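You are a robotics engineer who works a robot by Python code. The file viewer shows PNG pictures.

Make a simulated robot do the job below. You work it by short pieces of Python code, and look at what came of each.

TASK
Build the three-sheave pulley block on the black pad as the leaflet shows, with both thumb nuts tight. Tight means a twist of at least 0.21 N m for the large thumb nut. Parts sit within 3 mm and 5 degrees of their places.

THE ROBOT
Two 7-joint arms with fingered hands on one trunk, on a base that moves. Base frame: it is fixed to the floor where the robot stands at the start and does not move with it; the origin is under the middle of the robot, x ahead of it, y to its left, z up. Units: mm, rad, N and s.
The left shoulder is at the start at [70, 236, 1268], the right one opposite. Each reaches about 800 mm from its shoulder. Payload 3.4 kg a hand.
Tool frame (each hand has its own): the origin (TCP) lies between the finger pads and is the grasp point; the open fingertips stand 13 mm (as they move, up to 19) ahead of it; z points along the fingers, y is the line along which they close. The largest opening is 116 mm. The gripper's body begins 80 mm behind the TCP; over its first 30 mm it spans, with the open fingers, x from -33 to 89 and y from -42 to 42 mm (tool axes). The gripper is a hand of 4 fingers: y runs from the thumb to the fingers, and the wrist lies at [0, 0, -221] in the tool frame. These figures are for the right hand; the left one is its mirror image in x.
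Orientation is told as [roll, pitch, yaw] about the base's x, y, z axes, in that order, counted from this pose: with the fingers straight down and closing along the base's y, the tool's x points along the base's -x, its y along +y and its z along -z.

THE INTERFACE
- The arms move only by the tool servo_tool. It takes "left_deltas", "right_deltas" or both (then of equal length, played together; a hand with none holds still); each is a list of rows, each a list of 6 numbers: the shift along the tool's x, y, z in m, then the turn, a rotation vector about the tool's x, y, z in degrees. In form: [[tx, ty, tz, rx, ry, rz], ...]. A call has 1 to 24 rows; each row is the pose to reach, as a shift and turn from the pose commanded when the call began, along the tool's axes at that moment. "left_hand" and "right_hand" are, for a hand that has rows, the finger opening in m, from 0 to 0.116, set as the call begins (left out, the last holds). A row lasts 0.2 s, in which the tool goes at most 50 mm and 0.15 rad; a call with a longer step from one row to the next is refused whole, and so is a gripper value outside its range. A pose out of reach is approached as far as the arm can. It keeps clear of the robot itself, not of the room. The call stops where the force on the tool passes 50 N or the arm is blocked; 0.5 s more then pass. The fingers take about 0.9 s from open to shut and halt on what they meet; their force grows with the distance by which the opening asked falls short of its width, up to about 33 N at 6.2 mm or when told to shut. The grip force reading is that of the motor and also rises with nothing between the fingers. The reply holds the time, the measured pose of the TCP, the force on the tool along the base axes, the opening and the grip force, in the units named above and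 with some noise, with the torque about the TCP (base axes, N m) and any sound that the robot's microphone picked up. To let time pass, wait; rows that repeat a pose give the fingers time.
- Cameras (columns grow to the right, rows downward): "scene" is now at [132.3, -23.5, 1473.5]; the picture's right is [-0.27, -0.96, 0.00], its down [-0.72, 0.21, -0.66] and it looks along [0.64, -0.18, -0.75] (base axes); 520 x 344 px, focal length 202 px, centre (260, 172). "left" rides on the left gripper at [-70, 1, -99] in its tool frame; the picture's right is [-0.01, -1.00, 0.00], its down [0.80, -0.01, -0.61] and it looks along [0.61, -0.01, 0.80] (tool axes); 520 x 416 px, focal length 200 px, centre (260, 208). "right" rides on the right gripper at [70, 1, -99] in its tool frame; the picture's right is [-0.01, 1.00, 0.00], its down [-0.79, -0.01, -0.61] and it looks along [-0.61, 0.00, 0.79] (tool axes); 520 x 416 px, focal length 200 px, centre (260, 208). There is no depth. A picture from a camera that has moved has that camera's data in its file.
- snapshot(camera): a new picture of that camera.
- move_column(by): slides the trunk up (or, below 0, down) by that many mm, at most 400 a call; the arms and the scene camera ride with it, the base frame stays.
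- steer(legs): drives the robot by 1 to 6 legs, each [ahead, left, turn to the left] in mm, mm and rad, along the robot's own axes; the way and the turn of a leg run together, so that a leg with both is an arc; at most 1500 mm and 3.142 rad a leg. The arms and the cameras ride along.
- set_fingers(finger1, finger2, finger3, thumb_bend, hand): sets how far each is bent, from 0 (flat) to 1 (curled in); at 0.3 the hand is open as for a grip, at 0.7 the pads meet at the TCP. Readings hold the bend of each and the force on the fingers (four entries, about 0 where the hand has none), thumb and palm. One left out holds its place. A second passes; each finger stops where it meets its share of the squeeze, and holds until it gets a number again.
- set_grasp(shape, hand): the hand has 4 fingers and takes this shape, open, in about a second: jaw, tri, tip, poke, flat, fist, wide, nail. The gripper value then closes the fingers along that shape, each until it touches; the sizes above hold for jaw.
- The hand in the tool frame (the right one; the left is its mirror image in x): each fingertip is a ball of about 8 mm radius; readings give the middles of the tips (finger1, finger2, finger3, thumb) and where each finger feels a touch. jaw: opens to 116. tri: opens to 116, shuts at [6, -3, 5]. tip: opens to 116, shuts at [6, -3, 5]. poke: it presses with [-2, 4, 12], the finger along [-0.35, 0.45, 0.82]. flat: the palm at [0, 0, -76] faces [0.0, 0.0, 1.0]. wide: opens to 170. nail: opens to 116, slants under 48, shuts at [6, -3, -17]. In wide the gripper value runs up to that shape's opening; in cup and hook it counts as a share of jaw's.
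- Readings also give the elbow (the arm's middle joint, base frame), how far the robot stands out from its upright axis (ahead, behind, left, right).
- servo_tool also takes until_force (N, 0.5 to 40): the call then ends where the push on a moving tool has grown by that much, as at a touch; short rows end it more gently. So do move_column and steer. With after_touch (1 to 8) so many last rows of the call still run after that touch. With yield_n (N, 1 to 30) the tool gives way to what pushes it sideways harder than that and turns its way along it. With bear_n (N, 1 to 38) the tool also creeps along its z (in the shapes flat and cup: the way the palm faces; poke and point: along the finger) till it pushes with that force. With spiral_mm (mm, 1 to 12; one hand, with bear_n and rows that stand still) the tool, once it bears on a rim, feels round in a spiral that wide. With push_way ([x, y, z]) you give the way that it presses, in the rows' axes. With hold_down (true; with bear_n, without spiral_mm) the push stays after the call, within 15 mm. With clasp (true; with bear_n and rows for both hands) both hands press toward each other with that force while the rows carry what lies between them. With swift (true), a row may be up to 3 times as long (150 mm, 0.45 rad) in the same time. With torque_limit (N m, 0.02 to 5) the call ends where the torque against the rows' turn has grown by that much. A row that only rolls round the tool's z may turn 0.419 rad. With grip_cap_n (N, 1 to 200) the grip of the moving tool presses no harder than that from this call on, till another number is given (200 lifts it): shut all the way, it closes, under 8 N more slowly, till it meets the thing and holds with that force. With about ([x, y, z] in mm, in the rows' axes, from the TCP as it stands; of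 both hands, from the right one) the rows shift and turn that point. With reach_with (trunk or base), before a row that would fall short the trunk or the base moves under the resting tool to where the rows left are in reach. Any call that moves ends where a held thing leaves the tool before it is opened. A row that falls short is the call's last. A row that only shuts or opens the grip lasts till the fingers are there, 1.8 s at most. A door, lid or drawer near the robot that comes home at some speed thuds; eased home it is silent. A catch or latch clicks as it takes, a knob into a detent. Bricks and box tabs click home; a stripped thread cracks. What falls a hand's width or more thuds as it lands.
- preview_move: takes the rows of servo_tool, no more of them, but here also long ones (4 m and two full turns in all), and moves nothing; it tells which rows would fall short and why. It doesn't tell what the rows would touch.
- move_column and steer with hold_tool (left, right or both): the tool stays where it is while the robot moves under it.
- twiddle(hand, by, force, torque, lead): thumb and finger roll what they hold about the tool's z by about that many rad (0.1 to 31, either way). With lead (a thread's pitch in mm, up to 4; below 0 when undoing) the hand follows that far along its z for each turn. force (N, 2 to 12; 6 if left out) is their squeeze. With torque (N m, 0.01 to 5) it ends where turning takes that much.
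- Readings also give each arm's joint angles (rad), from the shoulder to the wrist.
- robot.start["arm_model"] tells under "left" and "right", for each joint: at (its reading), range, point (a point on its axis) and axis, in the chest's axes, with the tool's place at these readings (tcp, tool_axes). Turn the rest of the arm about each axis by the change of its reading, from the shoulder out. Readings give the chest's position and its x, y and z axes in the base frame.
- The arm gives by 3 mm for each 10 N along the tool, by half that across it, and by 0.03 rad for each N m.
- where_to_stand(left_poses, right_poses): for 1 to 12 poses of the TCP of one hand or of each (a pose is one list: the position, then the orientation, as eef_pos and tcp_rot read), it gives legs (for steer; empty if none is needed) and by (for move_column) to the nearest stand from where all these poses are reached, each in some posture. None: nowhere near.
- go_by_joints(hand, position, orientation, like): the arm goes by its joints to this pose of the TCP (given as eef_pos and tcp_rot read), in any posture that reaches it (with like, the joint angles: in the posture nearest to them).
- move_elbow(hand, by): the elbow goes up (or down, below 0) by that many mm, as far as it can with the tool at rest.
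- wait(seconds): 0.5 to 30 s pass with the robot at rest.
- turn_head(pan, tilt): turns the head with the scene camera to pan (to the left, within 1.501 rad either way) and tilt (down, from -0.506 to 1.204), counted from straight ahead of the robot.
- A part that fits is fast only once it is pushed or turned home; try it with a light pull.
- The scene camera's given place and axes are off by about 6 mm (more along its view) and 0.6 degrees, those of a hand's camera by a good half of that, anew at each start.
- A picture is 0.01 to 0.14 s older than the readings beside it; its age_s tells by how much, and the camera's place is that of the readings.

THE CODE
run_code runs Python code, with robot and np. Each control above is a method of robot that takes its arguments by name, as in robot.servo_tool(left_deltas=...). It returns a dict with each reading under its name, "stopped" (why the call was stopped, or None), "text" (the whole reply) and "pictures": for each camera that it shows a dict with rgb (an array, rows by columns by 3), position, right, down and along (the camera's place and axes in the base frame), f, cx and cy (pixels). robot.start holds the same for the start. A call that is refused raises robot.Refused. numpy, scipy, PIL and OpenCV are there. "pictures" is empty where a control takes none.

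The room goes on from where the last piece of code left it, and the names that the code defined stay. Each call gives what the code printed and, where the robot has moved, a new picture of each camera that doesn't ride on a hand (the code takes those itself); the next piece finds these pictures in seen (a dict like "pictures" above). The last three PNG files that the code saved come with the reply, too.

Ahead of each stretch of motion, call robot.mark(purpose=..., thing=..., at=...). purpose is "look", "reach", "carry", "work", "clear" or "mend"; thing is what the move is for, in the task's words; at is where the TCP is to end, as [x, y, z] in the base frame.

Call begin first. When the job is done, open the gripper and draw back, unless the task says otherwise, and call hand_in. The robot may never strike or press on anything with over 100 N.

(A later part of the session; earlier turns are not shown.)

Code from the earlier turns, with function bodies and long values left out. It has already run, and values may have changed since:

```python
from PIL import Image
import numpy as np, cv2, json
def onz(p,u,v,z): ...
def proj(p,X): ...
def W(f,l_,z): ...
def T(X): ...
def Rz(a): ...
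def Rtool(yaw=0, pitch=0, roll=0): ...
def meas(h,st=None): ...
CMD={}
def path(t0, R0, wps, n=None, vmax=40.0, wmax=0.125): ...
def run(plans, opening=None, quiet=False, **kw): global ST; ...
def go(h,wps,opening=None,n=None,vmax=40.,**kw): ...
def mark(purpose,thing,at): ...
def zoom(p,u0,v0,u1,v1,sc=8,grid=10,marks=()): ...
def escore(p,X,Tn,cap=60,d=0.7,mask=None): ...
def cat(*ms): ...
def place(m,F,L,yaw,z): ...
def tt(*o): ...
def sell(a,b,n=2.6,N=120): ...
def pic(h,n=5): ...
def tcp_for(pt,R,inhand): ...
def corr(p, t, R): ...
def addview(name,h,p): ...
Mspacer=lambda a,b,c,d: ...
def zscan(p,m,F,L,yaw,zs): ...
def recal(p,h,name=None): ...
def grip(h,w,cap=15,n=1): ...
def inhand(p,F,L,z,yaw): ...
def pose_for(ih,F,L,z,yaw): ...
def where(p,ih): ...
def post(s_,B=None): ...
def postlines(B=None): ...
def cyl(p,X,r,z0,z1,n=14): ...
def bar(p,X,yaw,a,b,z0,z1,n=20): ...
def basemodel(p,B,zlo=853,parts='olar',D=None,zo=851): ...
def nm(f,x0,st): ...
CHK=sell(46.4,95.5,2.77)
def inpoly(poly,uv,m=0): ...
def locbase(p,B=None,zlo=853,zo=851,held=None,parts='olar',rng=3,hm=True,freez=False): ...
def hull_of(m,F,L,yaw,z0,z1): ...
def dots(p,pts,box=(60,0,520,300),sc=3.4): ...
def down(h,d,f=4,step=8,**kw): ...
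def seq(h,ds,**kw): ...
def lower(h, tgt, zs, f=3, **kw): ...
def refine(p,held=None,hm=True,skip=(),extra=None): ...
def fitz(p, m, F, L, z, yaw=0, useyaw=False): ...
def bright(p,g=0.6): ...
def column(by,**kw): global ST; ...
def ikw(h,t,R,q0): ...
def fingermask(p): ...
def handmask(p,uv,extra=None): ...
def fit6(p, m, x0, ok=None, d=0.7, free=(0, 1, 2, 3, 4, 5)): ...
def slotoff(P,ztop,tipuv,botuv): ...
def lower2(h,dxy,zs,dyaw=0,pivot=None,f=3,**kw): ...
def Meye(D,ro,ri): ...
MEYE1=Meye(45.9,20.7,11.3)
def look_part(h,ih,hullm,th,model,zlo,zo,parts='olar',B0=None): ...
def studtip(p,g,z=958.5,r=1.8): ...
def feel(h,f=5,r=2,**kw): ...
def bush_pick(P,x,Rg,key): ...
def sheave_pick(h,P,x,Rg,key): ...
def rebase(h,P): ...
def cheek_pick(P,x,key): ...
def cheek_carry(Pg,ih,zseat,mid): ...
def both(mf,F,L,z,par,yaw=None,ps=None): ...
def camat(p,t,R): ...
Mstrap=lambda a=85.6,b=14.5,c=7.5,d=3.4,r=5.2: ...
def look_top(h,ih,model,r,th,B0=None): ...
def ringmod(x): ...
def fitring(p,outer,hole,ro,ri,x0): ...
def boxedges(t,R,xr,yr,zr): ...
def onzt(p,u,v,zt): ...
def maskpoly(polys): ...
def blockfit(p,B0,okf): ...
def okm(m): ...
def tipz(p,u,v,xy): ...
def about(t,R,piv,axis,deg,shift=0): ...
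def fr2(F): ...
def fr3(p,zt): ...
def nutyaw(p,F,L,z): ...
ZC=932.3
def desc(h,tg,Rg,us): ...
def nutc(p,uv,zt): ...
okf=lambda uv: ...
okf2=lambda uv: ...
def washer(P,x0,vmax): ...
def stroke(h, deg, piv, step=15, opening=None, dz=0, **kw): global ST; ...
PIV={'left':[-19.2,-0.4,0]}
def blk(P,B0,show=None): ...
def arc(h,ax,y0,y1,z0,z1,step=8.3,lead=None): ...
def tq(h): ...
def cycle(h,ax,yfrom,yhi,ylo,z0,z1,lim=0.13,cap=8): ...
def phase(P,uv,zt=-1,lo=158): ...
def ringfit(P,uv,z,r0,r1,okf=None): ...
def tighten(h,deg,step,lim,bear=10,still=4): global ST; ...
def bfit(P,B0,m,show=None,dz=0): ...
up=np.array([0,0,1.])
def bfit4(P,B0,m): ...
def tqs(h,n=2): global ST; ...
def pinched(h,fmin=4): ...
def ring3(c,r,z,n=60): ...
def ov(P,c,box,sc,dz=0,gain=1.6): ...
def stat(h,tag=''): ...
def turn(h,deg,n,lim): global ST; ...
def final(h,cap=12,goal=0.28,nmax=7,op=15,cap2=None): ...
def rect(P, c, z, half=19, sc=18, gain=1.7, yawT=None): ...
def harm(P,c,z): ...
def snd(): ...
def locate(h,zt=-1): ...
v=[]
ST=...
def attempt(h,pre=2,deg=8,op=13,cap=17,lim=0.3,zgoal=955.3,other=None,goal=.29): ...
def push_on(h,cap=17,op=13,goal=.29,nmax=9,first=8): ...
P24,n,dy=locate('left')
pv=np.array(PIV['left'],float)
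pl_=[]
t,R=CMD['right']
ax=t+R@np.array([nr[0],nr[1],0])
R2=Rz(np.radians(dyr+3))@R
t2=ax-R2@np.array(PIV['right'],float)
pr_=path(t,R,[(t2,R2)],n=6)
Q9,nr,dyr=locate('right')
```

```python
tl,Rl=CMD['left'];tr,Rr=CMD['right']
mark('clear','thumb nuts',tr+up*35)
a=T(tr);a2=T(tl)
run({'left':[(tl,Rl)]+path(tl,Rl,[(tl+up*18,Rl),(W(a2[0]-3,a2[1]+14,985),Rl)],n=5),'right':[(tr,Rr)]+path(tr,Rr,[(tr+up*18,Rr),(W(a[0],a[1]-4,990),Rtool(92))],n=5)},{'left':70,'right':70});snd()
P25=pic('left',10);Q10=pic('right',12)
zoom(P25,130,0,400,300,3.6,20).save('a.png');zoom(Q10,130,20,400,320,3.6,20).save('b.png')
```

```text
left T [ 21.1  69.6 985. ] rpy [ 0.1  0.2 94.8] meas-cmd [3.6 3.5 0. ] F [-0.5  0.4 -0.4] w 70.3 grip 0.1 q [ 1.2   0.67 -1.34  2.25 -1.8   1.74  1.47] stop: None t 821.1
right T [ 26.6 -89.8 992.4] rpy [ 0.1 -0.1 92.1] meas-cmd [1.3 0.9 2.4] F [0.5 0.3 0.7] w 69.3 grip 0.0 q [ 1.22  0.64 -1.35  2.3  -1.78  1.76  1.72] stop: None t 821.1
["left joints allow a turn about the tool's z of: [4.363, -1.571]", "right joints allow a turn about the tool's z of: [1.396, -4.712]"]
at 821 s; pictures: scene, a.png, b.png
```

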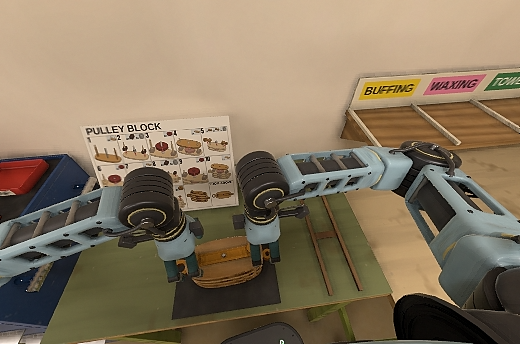

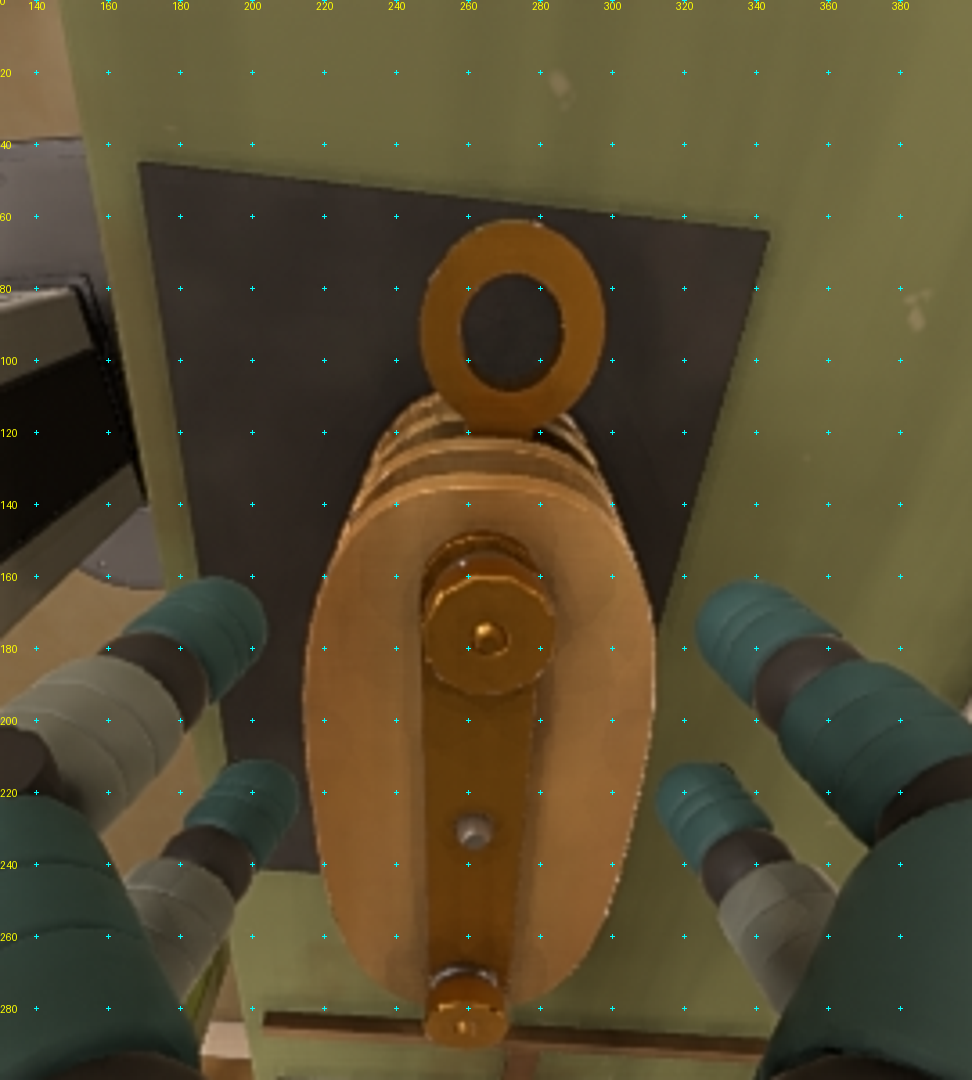

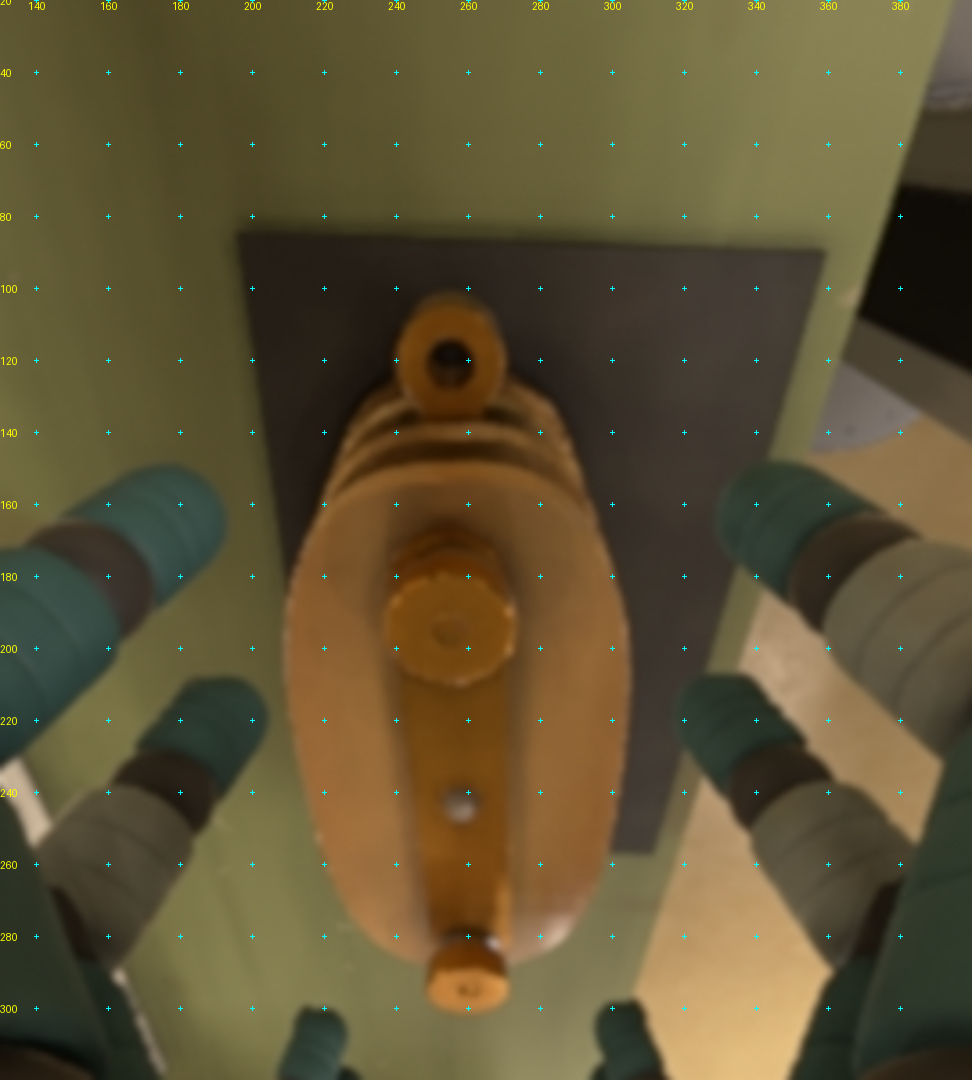

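```python
def eyeL(P,uve,uvl,uvr,uva):
    x,pts=ringfit(P,uve,894.5,21.4,12,lambda uv:uv[:,1]<uve[1]+17)
    l=nutyaw(P,*T(onz(P,*uvl,954.3)))[0][:2];r=T(onz(P,*uvr,954.3))[:2];a=T(onz(P,*uva,941))[:2]
    by=np.degrees(np.arctan2(-(l-r)[0],(l-r)[1]));d=x[:2]-l
    print('eye',x.round(1),'L',l,'R',r.round(1),'axle',a.round(1),'block yaw',by.round(2),'eye dist',np.linalg.norm(d).round(1),'eye rel',(np.degrees(np.arctan2(-d[0],d[1]))-by).round(2));return x,l,by,pts
xe,lL,by,pts=eyeL(P25,(272.3,91.5),(265.8,176.8),(259.5,285),(261.8,231.5))
b25,p2=bfit(P25,[25,-1,3.5],maskpoly([[(0,150),(208,150),(213,245),(200,330),(0,416)],[(520,150),(320,150),(311,235),(330,330),(520,416)],[(0,300),(520,300),(520,416),(0,416)],[(245,155),(287,155),(287,195),(245,195)],[(245,265),(275,265),(275,300),(245,300)]]))
d=xe[:2]-post(1,b25);print(np.degrees(np.arctan2(-d[0],d[1]))-b25[2])
dots(P25,np.r_[pts,p2],box=(200,50,330,300),sc=4.5).save('a.png')
xr,ptr=ringfit(Q10,(255.3,120.5),894.5,13,5.8,lambda uv:uv[:,1]<131)
r=nutyaw(Q10,*T(onz(Q10,255.2,195,954.3)))[0][:2];l=T(onz(Q10,260,294.5,954.3))[:2];by2=np.degrees(np.arctan2(-(l-r)[0],(l-r)[1]));d=xr[:2]-r
print(xr.round(1),r,l,by2,np.linalg.norm(d),'right eye rel',np.degrees(np.arctan2(d[0],-d[1]))-by2)
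dots(Q10,ptr,box=(210,90,300,220),sc=8).save('b.png')
print(np.array(MEYE1[0]).min(0),np.array(MEYE1[0]).max(0))
```

```text
eye [ 25.1 119.7  21.4  11.9] L [23.74 73.42] R [ 31.2 -68.3] axle [27.   5.3] block yaw 2.99 eye dist 46.3 eye rel -4.7
block [27.33  1.03  3.44] 40 229 [23.1 72.1] [ 31.6 -70. ]
-5.927600267348653
[  32.1 -105.6   13.5    5.7] [ 30.55 -67.65] [23.14  72.657] 3.0232546097839474 37.97266868865331 right eye rel -0.6877757829240485
[-20.7 -12.9] [20.7   66.573]
at 821 s; pictures: a.png, b.png
```

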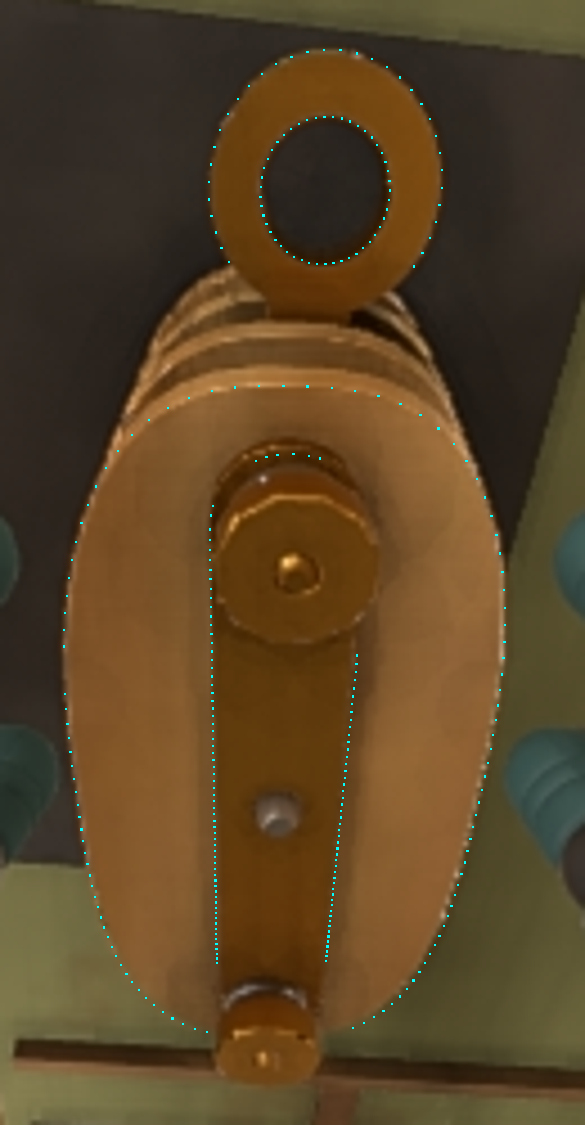

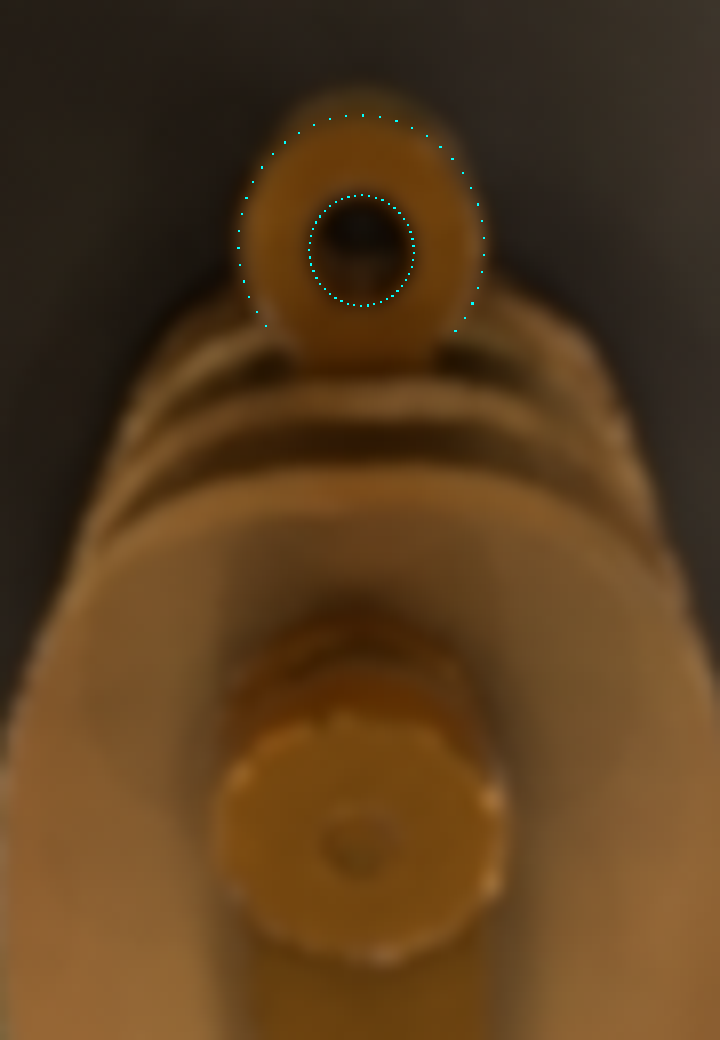

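```python
t,R=CMD['left'];off=T(t)-T(P25['t']);print(off)
Re=Rtool(93.3);e=np.array([xe[0]-2.5,xe[1]+3])+off[:2]
tg=W(e[0],e[1],891.5)-Re@np.array([19,0,0]);a=T(tg);print(a)
mark('mend','large eye',tg)
go('left',[(W(a[0]+1,a[1]-8,978),Re),(W(a[0],a[1],950),Re),(W(a[0],a[1],912),Re)],opening=52)
P26=pic('left',6);zoom(P26,160,130,370,320,4.6,10).save('a.png')
```

```text
[-4.588 -4.29   0.158]
[ 16.933 137.333 891.5  ]
left T [ 19.  139.  911.3] rpy [ 0.1  0.1 93.8] meas-cmd [ 2.   1.7 -0.7] F [-0.2  0.3 -0.4] w 52.6 grip 0.1 q [ 1.04  0.93 -1.41  2.26 -1.99  1.56  1.23] stop: None t 823.5
["left joints allow a turn about the tool's z of: [4.189, -2.094]"]
at 823 s; pictures: scene, a.png
```

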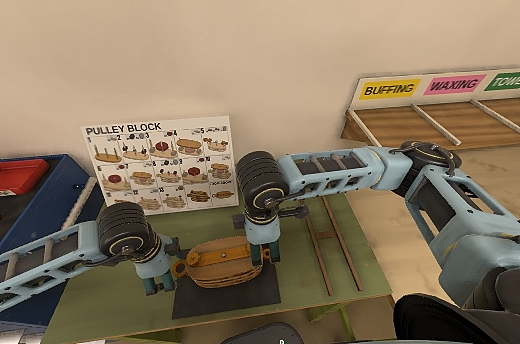

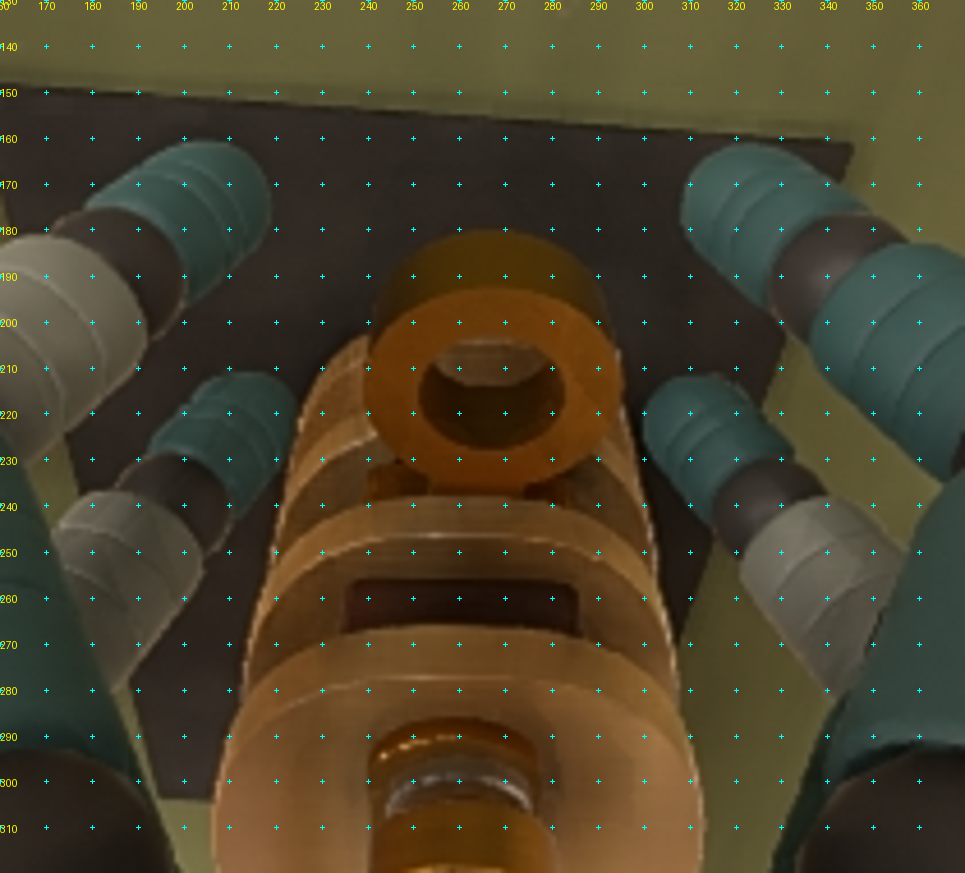

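```python
X=onz(P26,266.9,215.3,894.5);print((P26['R'].T@(X-P26['t'])).round(1))
lower2('left',[0,0],[4,10,16,20],f=3)
P27=pic('left',8);zoom(P27,190,150,340,330,6,10).save('a.png');print(ST['left_fingertips'],ST['left_finger forces'])
```

```text
[21.4 -3.1 16.4]
left T [ 18.7 140.6 891.6] rpy [ 0.1  0.1 93.8] meas-cmd [ 1.7  3.3 -0.4] F [ 0.3 -0.1 -0.2] w 52.6 grip 0.0 q [ 1.02  0.93 -1.46  2.23 -2.04  1.51  1.22] stop: None t 824.8
["left joints allow a turn about the tool's z of: [4.363, -2.094]"]
[[-18.5, 34.5, 3.7], [19.3, 34.1, 4.0], [19.7, -33.9, 4.1], [-19.4, -33.9, 4.3]] [0.0, 0.1, 0.0, 0.1, 0.1, 0.1]
at 825 s; pictures: scene, a.png
```

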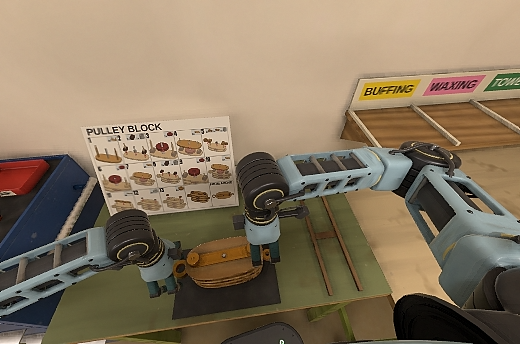

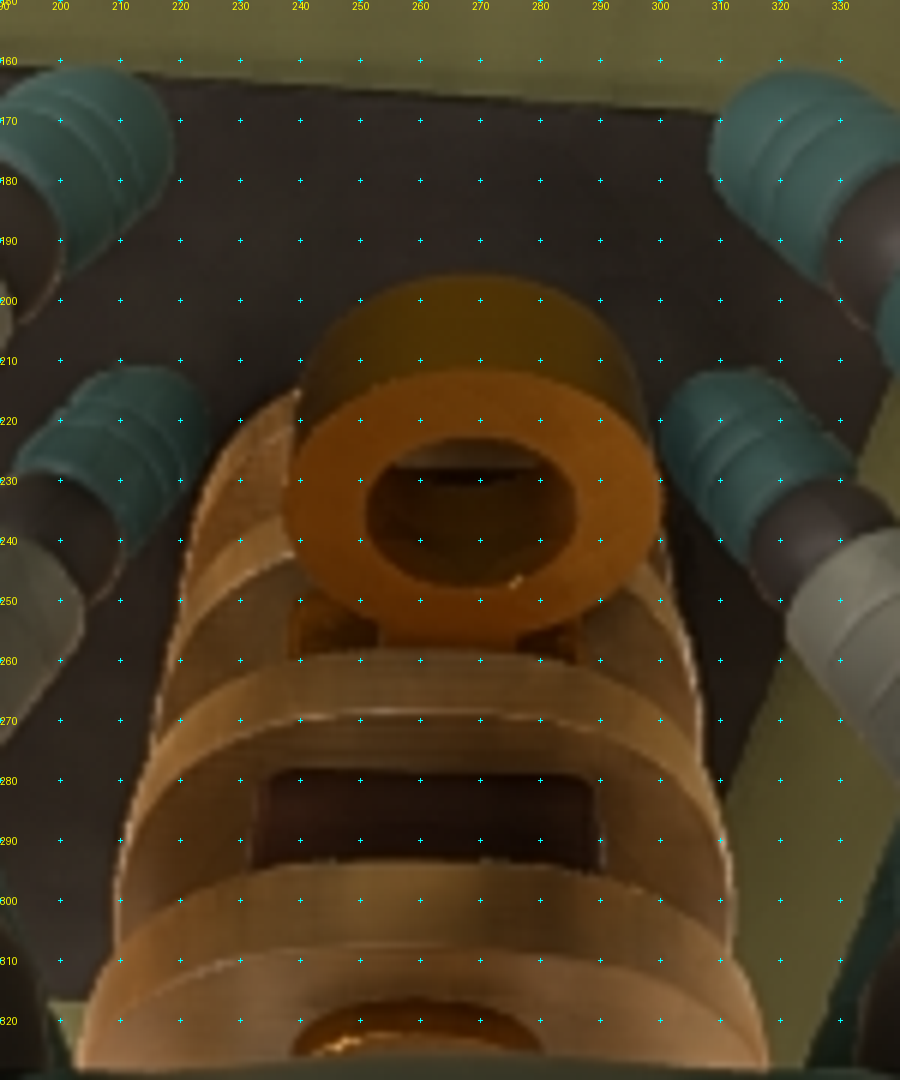

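```python
t,R=CMD['left'];d=R@np.array([0,1.,0]);d[2]=0
mark('mend','large eye',t+d*6.3)
run({'left':[(t+d*s,R) for s in(1.5,3.2,4.9,6.3)]},until_force=2.5);snd();print(ST['left_finger forces'])
P28=pic('left',8);zoom(P28,190,150,340,330,6,10).save('a.png')
```

```text
left T [ 14.7 139.7 892.1] rpy [ 0.1  0.1 93.8] meas-cmd [4.1 2.7 0.1] F [-0.3 -0.3  0.1] w 52.7 grip 0.1 q [ 1.01  0.93 -1.46  2.25 -2.04  1.51  1.23] stop: None t 826.0
["left joints allow a turn about the tool's z of: [4.363, -2.094]"]
[0.0, 0.0, 1.1, 0.0, 0.0, 0.0]
at 826 s; pictures: scene, a.png
```

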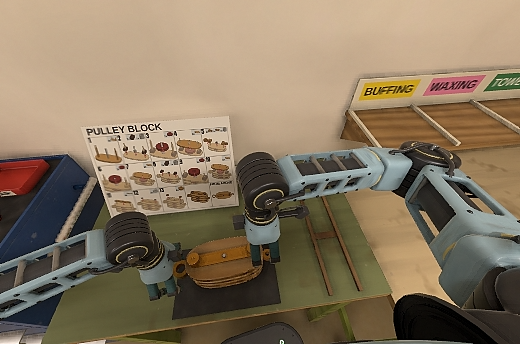

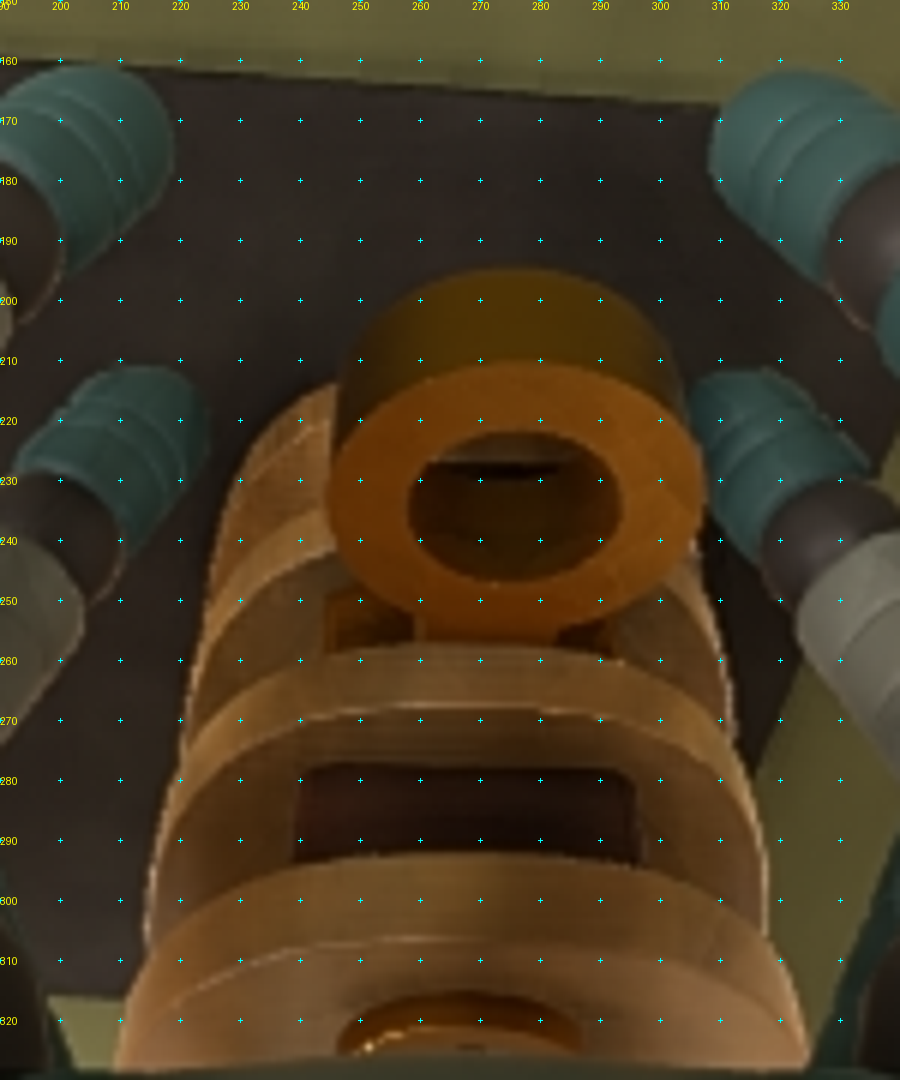

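```python
t,R=CMD['left']
run({'left':[(t+d*s,R) for s in(.7,1.4,2.1)]},until_force=2);snd();print(ST['left_finger forces'])
P29=pic('left',8)
Image.fromarray(np.hstack([np.array(zoom(P,200,180,340,330,5,10)) for P in(P28,P29)])).save('a.png')
```

```text
left T [ 11.6 139.9 892.1] rpy [ 0.1  0.1 93.9] meas-cmd [3.1 3.1 0.1] F [ 1.  -0.  -0.7] w 52.0 grip 0.0 q [ 1.01  0.94 -1.46  2.26 -2.05  1.51  1.24] stop: None t 827.3
["left joints allow a turn about the tool's z of: [4.363, -2.094]"]
[0.0, 0.0, 1.9, 0.0, 0.0, 0.0]
at 827 s; pictures: scene, a.png
```

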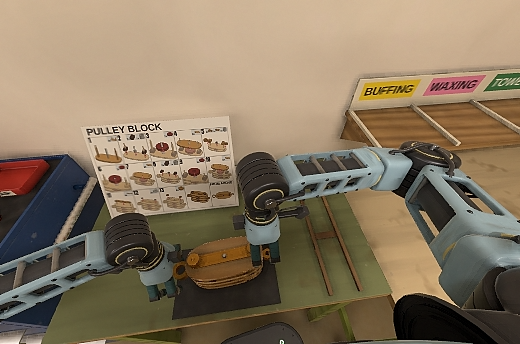

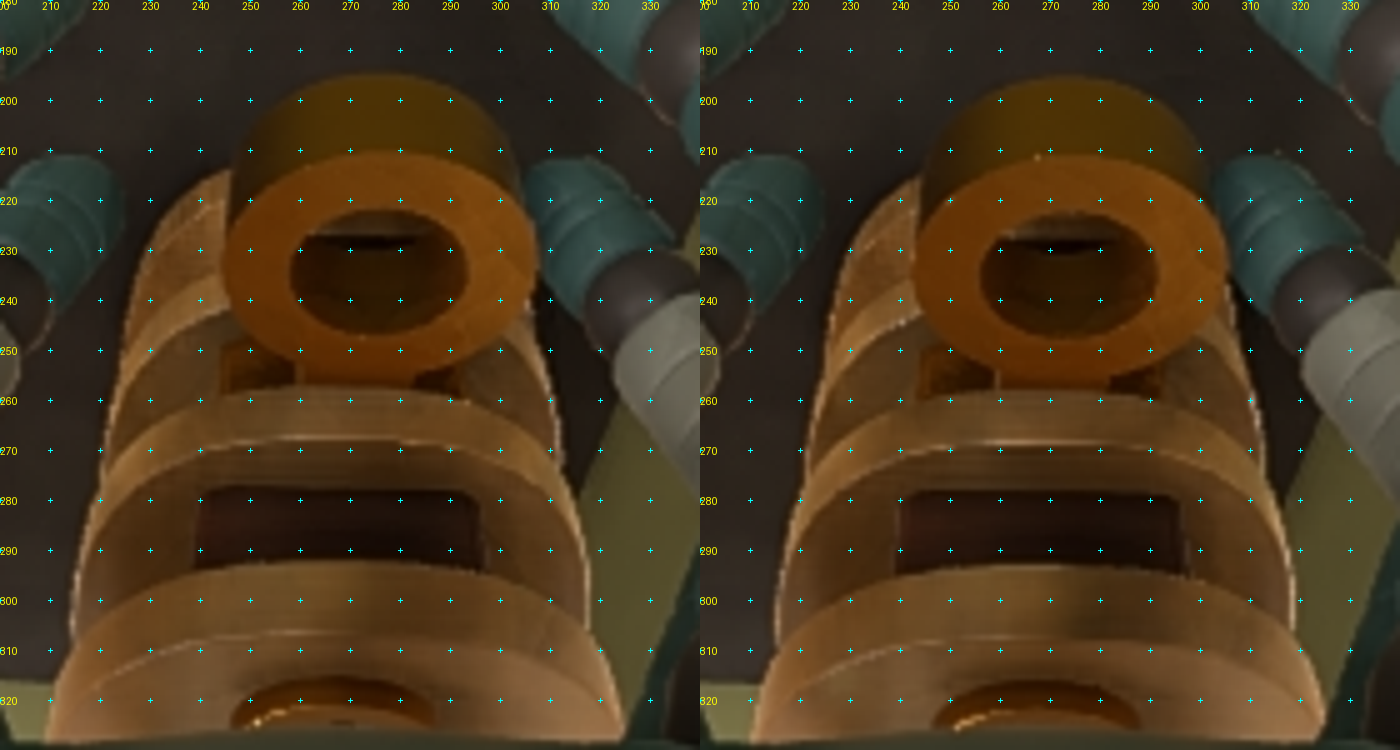

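```python
tl,Rl=CMD['left'];a=T(tl);Rn=Rtool(68)
tgL=W(20.8-3,73.3-3,955.8)-Rn@np.array(PIV['left']);b=T(tgL)
pl_=path(tl,Rl,[(W(a[0]+3.5,a[1]+1,905),Rl),(W(a[0]+4,a[1]-1,965),Rtool(90)),(W(b[0]+1,b[1]+25,984),Rtool(74)),(W(b[0],b[1]+2,974),Rn),(tgL,Rn)])
tr,Rr=CMD['right'];offR=T(tr)-T(Q10['t']);print(offR)
tgR=W(31+offR[0],-68+offR[1],954.3)-Rr@np.array(PIV['right'])
pr_=path(tr,Rr,[(tgR+up*12,Rr),(tgR,Rr)],n=len(pl_))
mark('mend','thumb nut',tgL)
run({'left':pl_,'right':pr_},{'left':48,'right':46});snd();print(ST['left_finger forces'],ST['right_finger forces'])
P30,n,dy=locate('left');Q11,nr,dyr=locate('right')
Image.fromarray(np.hstack([np.array(zoom(P30,205,125,325,235,6)),np.array(zoom(Q11,205,170,325,280,6))])).save('a.png')
```

```text
[-1.443 -1.522 -0.67 ]
left T [ 12.8  54.2 957.1] rpy [-0.1  0.2 68.5] meas-cmd [2.4 1.4 1.3] F [-0.1  0.3  0.3] w 47.3 grip 0.1 q [ 1.16  0.62 -1.42  2.23 -1.89  1.7   1.05] stop: None t 829.5
right T [ 31.9 -88.1 954.5] rpy [ 0.1  0.  92. ] meas-cmd [1.7 0.4 0.2] F [-0.8  0.   1.5] w 45.7 grip 0.1 q [ 1.16  0.64 -1.43  2.25 -1.89  1.69  1.68] stop: None t 829.5
["left joints allow a turn about the tool's z of: [4.014, -2.094]", "right joints allow a turn about the tool's z of: [1.396, -4.712]"]
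[0.1, 0.0, 0.0, 0.0, 0.0, 0.0] [0.0, 0.0, 0.1, 0.0, 0.0, 0.0]
nut in tool [-20.27   1.06  -0.4 ] flats -1.6 phase 37.03 42
nut in tool [-17.26  -0.32  -1.4 ] flats -5.3 phase -3.17 31
at 829 s; pictures: scene, a.png
```

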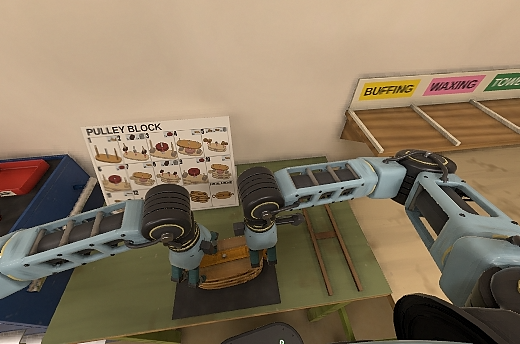

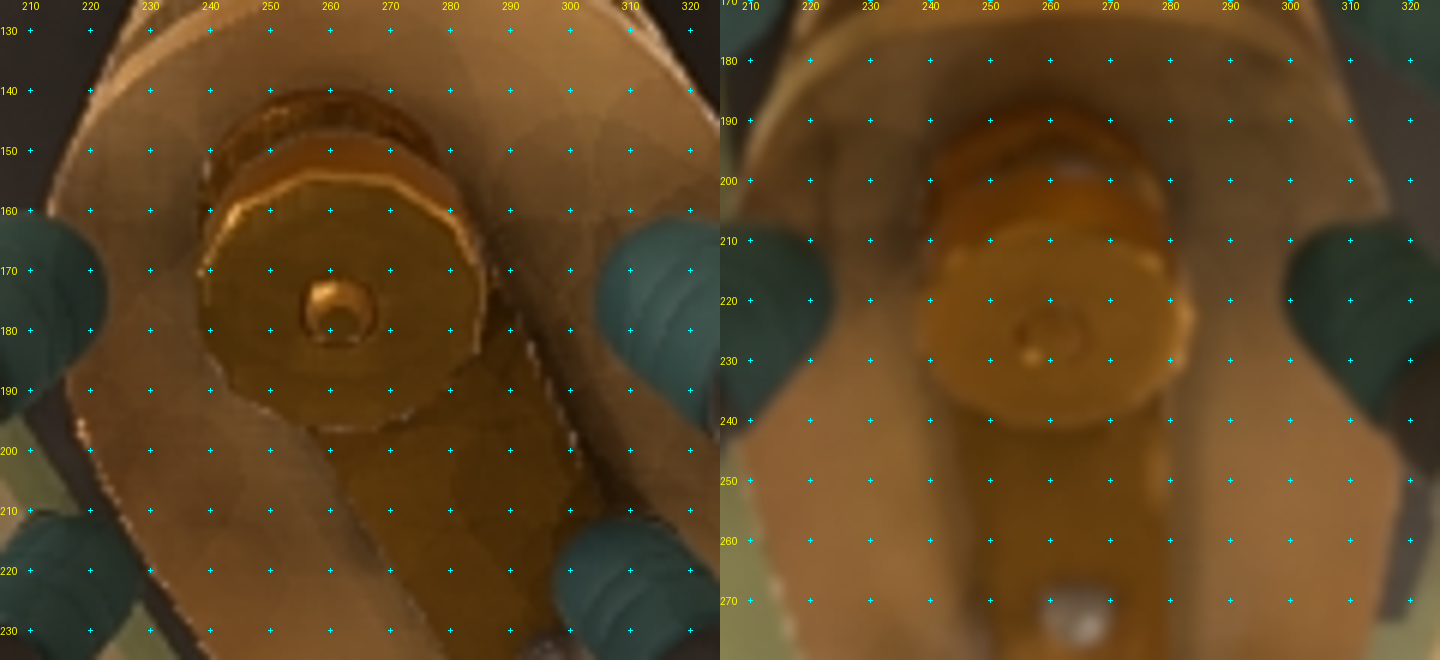

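```python
tl,Rl=CMD['left'];tr,Rr=CMD['right']
tl2=tl+Rl@np.array([-.9,1.1,.8]);tr2=tr+Rr@np.array([.8,-.3,-.5])
mark('mend','thumb nut',tl2)
run({'left':[(tl2,Rl)]*3,'right':[(tr2,Rr)]*3},{'left':31,'right':26.5},quiet=True);snd()
h='left'
run({h:[CMD[h]]},{h:13},grip_cap_n=17,quiet=True);snd();g=stat(h,'closed');tot=0
for dg in(-10,-12,-16,-16,-16):
    if g<34 or not pinched(h,9): print('weak');break
    g=turn(h,dg,2,0.45);snd();tot+=dg
    if tot<-50 and tq(h)[2]>-0.06: break
run({h:[CMD[h]]},{h:44},quiet=True);snd();stat(h,'open');print(tot)
P31,n,dy=locate('left');zoom(P31,205,125,325,235,7).save('a.png')
```

```text
closed t 832.2 yaw 68.2 z 953.6 w 18.8 gap 34.4 ff [16.1, 17.0] F [ 0.9 -1.  -0.1] tq 0.034 other [0.0, 0.1, 0.0, 0.0, 0.1, 0.1] stop False
12s t 833.3 yaw 78.2 z 954.7 w 18.5 gap 36.2 ff [17.7, 16.5] F [-1.8 -0.2  0.3] tq -0.182 other [0.1, 0.0, 0.6, 0.1, 0.1, 0.1] stop False
11s t 834.2 yaw 90.2 z 954.6 w 18.5 gap 36.2 ff [17.9, 17.1] F [-1.6  0.1  0.3] tq -0.19 other [0.0, 0.0, 0.6, 0.0, 0.0, 0.0] stop False
11s t 835.3 yaw 106.4 z 955.1 w 18.4 gap 36.5 ff [18.2, 16.6] F [-1.3 -1.3  0.1] tq -0.101 other [0.0, 0.1, 1.3, 0.0, 0.0, 0.0] stop False
9s t 836.4 yaw 122.5 z 953.5 w 18.4 gap 36.5 ff [17.8, 17.2] F [-2.1  1.3  1.1] tq -0.051 other [0.1, 0.1, 0.9, 0.0, 0.0, 0.0] stop False
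open t 837.6 yaw 122.5 z 953.2 w 44.4 gap 60.1 ff [0.0, 0.1] F [-0.8 -0.2  0. ] tq -0.005 other [0.1, 0.0, 0.5, 0.0, 0.0, 0.0] stop False
-54
nut in tool [-18.74   0.75  -2.5 ] flats -8.9 phase 23.59 48
at 838 s; pictures: scene, a.png
```

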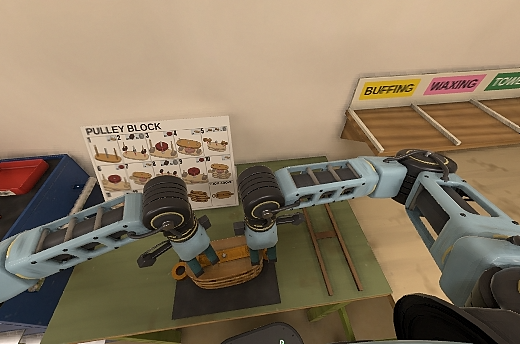

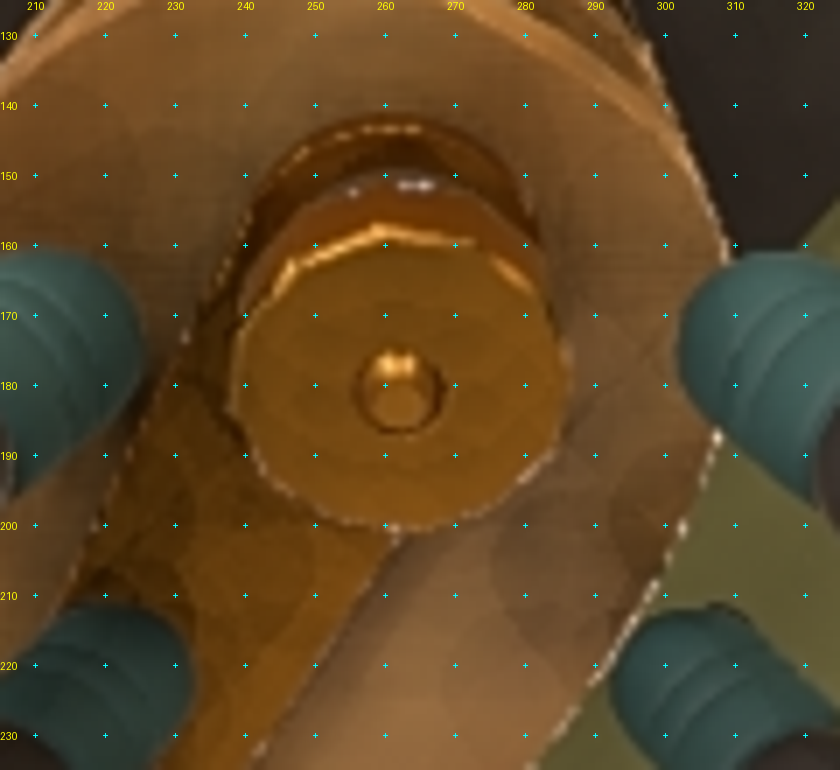

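```python
x,_=ringfit(P31,(300,70),894.5,21.4,12) if False else (None,None)
tl,Rl=CMD['left'];a=T(tl);Re=Rtool(94)
mark('mend','large eye',W(16,140.5,891.5))
go('left',[(W(a[0],a[1]+1,974),Rl),(W(19,105,982),Rtool(104)),(W(14.2,136,955),Re),(W(14,137.5,912),Re)],opening=52)
P32=pic('left',6);zoom(P32,190,150,340,330,5,10).save('b.png')
c=[(P32['R'].T@(onz(P32,u,215,894.5)-P32['t'])).round(1) for u in(260,270)];print(c)
xe,_=ringfit(P32,(267,215.3),894.5,21.4,12,lambda uv:uv[:,1]<228);ye=(P32['R'].T@(W(xe[0],xe[1],894.5)-P32['t']));print(xe,ye)
if abs(ye[1])<5.5 and abs(xe[2]-21.4)<1:
    lower2('left',[0,0],[4,10,16,20],f=3)
P33=pic('left',8);zoom(P33,190,150,340,330,6,10).save('a.png')
```

```text
left T [ 17.8 140.7 911.3] rpy [ 0.1  0.3 94.3] meas-cmd [ 3.8  3.2 -0.7] F [ 0.1 -0.4  0.4] w 51.9 grip 0.1 q [ 1.01  0.94 -1.38  2.26 -1.99  1.57  1.23] stop: None t 839.8
["left joints allow a turn about the tool's z of: [4.363, -2.094]"]
[array([21.6,  2.1, 16.9]), array([21.5, -5.5, 16.9])]
[ 19.321 117.079  21.167  12.077] [24.079  1.856 16.925]
left T [ 16.7 139.9 892.1] rpy [ 0.2  0.4 94.3] meas-cmd [2.7 2.4 0.1] F [ 0.2 -0.5  0.7] w 51.9 grip 0.0 q [ 0.98  0.93 -1.41  2.24 -2.04  1.53  1.22] stop: None t 841.3
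["left joints allow a turn about the tool's z of: [4.363, -2.094]"]
at 841 s; pictures: scene, b.png, a.png
```

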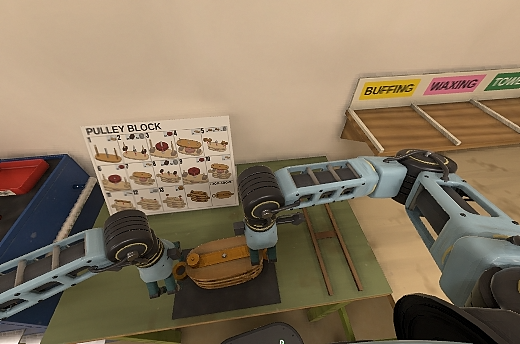

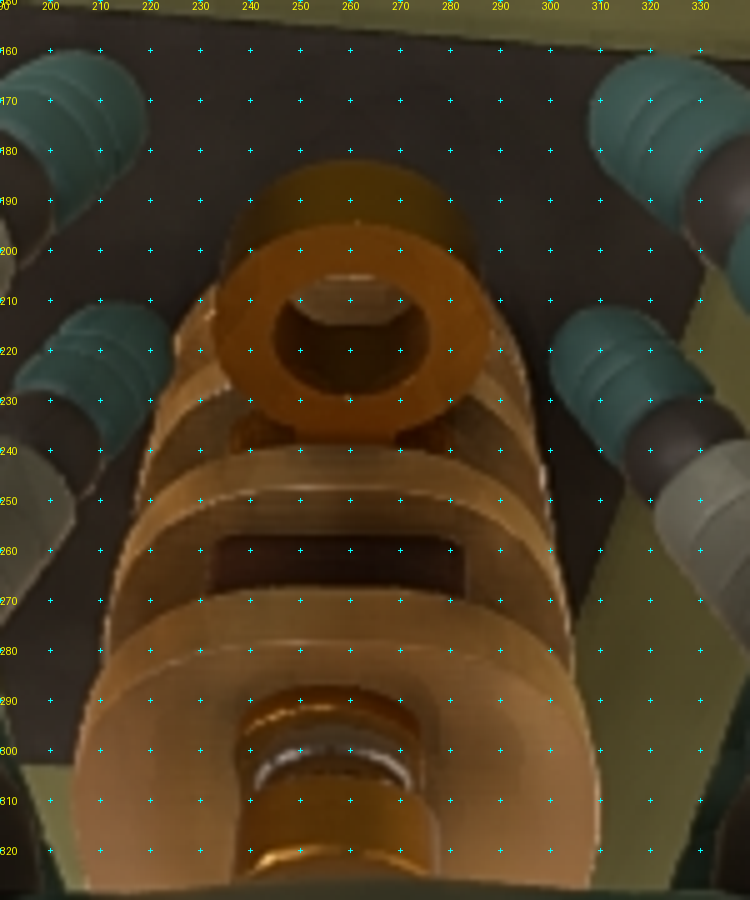

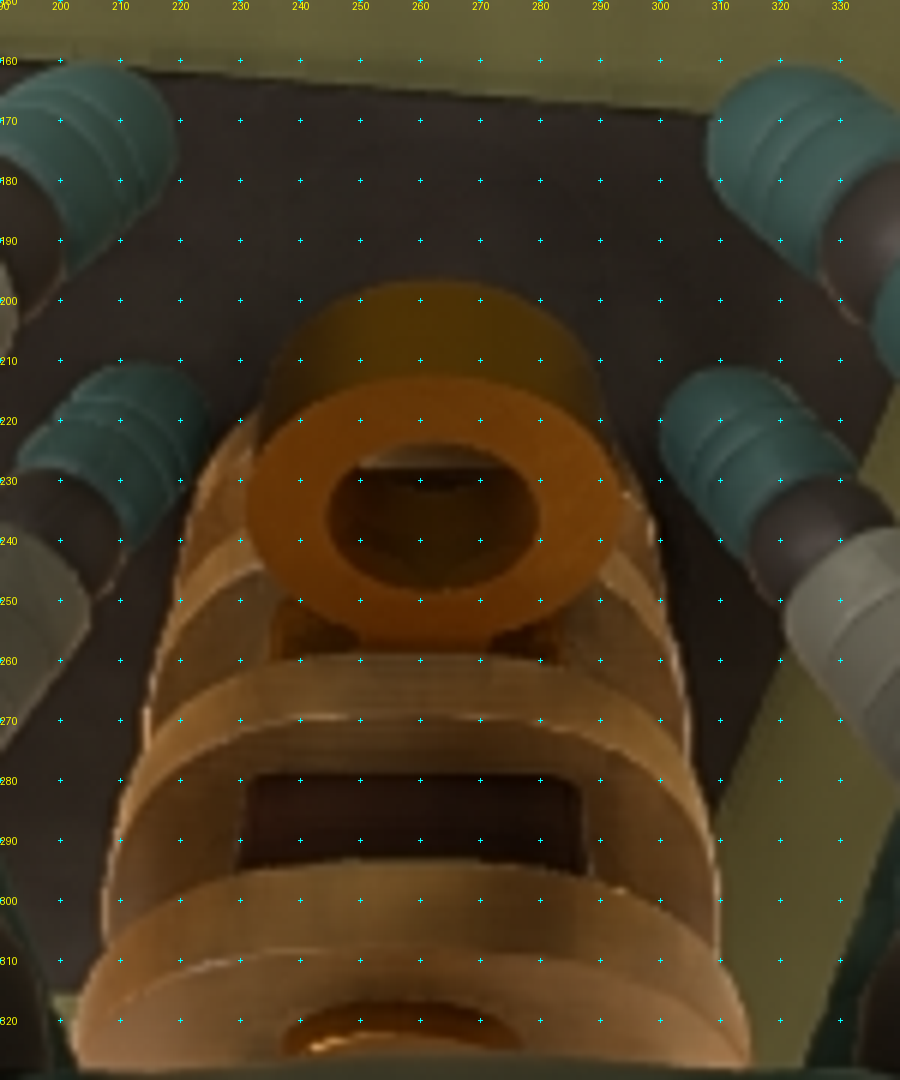

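```python
def ringin(P,uv):
    c=T(onz(P,*uv,894.5))[:2];a=np.linspace(0,2*np.pi,48,endpoint=False);n_=np.c_[np.cos(a),np.sin(a)];d_=np.c_[-n_[:,1],n_[:,0]]
    x,sc=nm(lambda x:-escore(P,*place((n_*x[2],d_),x[0],x[1],0,894.5)),[*c,12],[.5,.5,.3]);return x
def cheeks(P,B0,vmax=322):
    zs=(ZC,ZC-27.9,ZC-55.8)
    c=np.array(CHK[0]);dd=np.array(CHK[1])
    def mod(b):
        out=[]
        for k,z in enumerate(zs):
            s=(c[:,1]>(0 if k==0 else 45))&(abs(c[:,0])>(0 if k==0 else 30))
            out.append(place((c[s],dd[s]),*b[:3],z+b[3]))
        return cat(*out)
    uv=proj(P,mod([*B0[:3],0])[0]);ok=uv[:,1]<vmax
    def f(b): X_,Tn=mod([b[0],b[1],B0[2],0]);return -escore(P,X_[ok],Tn[ok])
    b0=min(([B0[0]+a,B0[1]+c_] for a in(-3,-2,-1,0,1,2,3) for c_ in(-3,0,3)),key=f);b,sc=nm(f,b0,[.4,.6]);return np.r_[b,B0[2]],mod([*b,B0[2],0])[0][ok]
lN=T(P30['t']+P30['R']@np.array([-20.27,1.06,0]));rN=T(Q11['t']+Q11['R']@np.array([-18.3,-.32,0]));print(lN,rN,np.degrees(np.arctan2(-(lN-rN)[0],(lN-rN)[1])))
for P,uv,yw in((P26,(266.9,215.3),3.2),(P27,(268.7,235),3.2),(P29,(274,234.7),4.2),(P32,(260.4,217),4.6),(P33,(262.4,236),4.6)):
    x=ringin(P,uv);b,pts=cheeks(P,[25,0,yw]);d_=x[:2]-post(1,b)
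    print(x.round(2),b.round(2),post(1,b).round(2),np.linalg.norm(d_).round(1),'rel',(np.degrees(np.arctan2(-d_[0],d_[1]))-yw).round(2))
dots(P33,pts,box=(190,190,340,330),sc=6).save('a.png')
PS9=pic('scene',8);zoom(PS9,150,210,310,340,7,10).save('c.png');print(bfit(PS9,[25,0,4.5],maskpoly([[(238,0),(520,0),(520,344),(238,344)],[(0,0),(184,0),(184,344),(0,344)]]))[0])
```

```text
[ 20.821  72.84  955.861] [ 31.045 -69.547 955.8  ] 4.107187417539539
[ 24.67 118.45  12.01] [26.78  3.75  3.2 ] [22.81 74.84] 43.6 rel -5.64
[ 25.99 117.52  12.05] [27.75 -0.52  3.2 ] [23.77 70.57] 47.0 rel -5.91
[ 20.95 117.61  11.92] [26.12  2.07  4.2 ] [20.91 73.08] 44.5 rel -4.25
[ 19.32 117.15  12.07] [26.09  3.3   4.6 ] [20.38 74.27] 42.9 rel -3.18
[ 20.43 116.68  11.94] [26.93 -0.99  4.6 ] [21.22 69.98] 46.7 rel -3.64
block [25.07  1.21  3.81] 40 199 [20.3 72.3] [ 29.8 -69.8]
[25.074  1.213  3.806]
at 841 s; pictures: a.png, c.png
```

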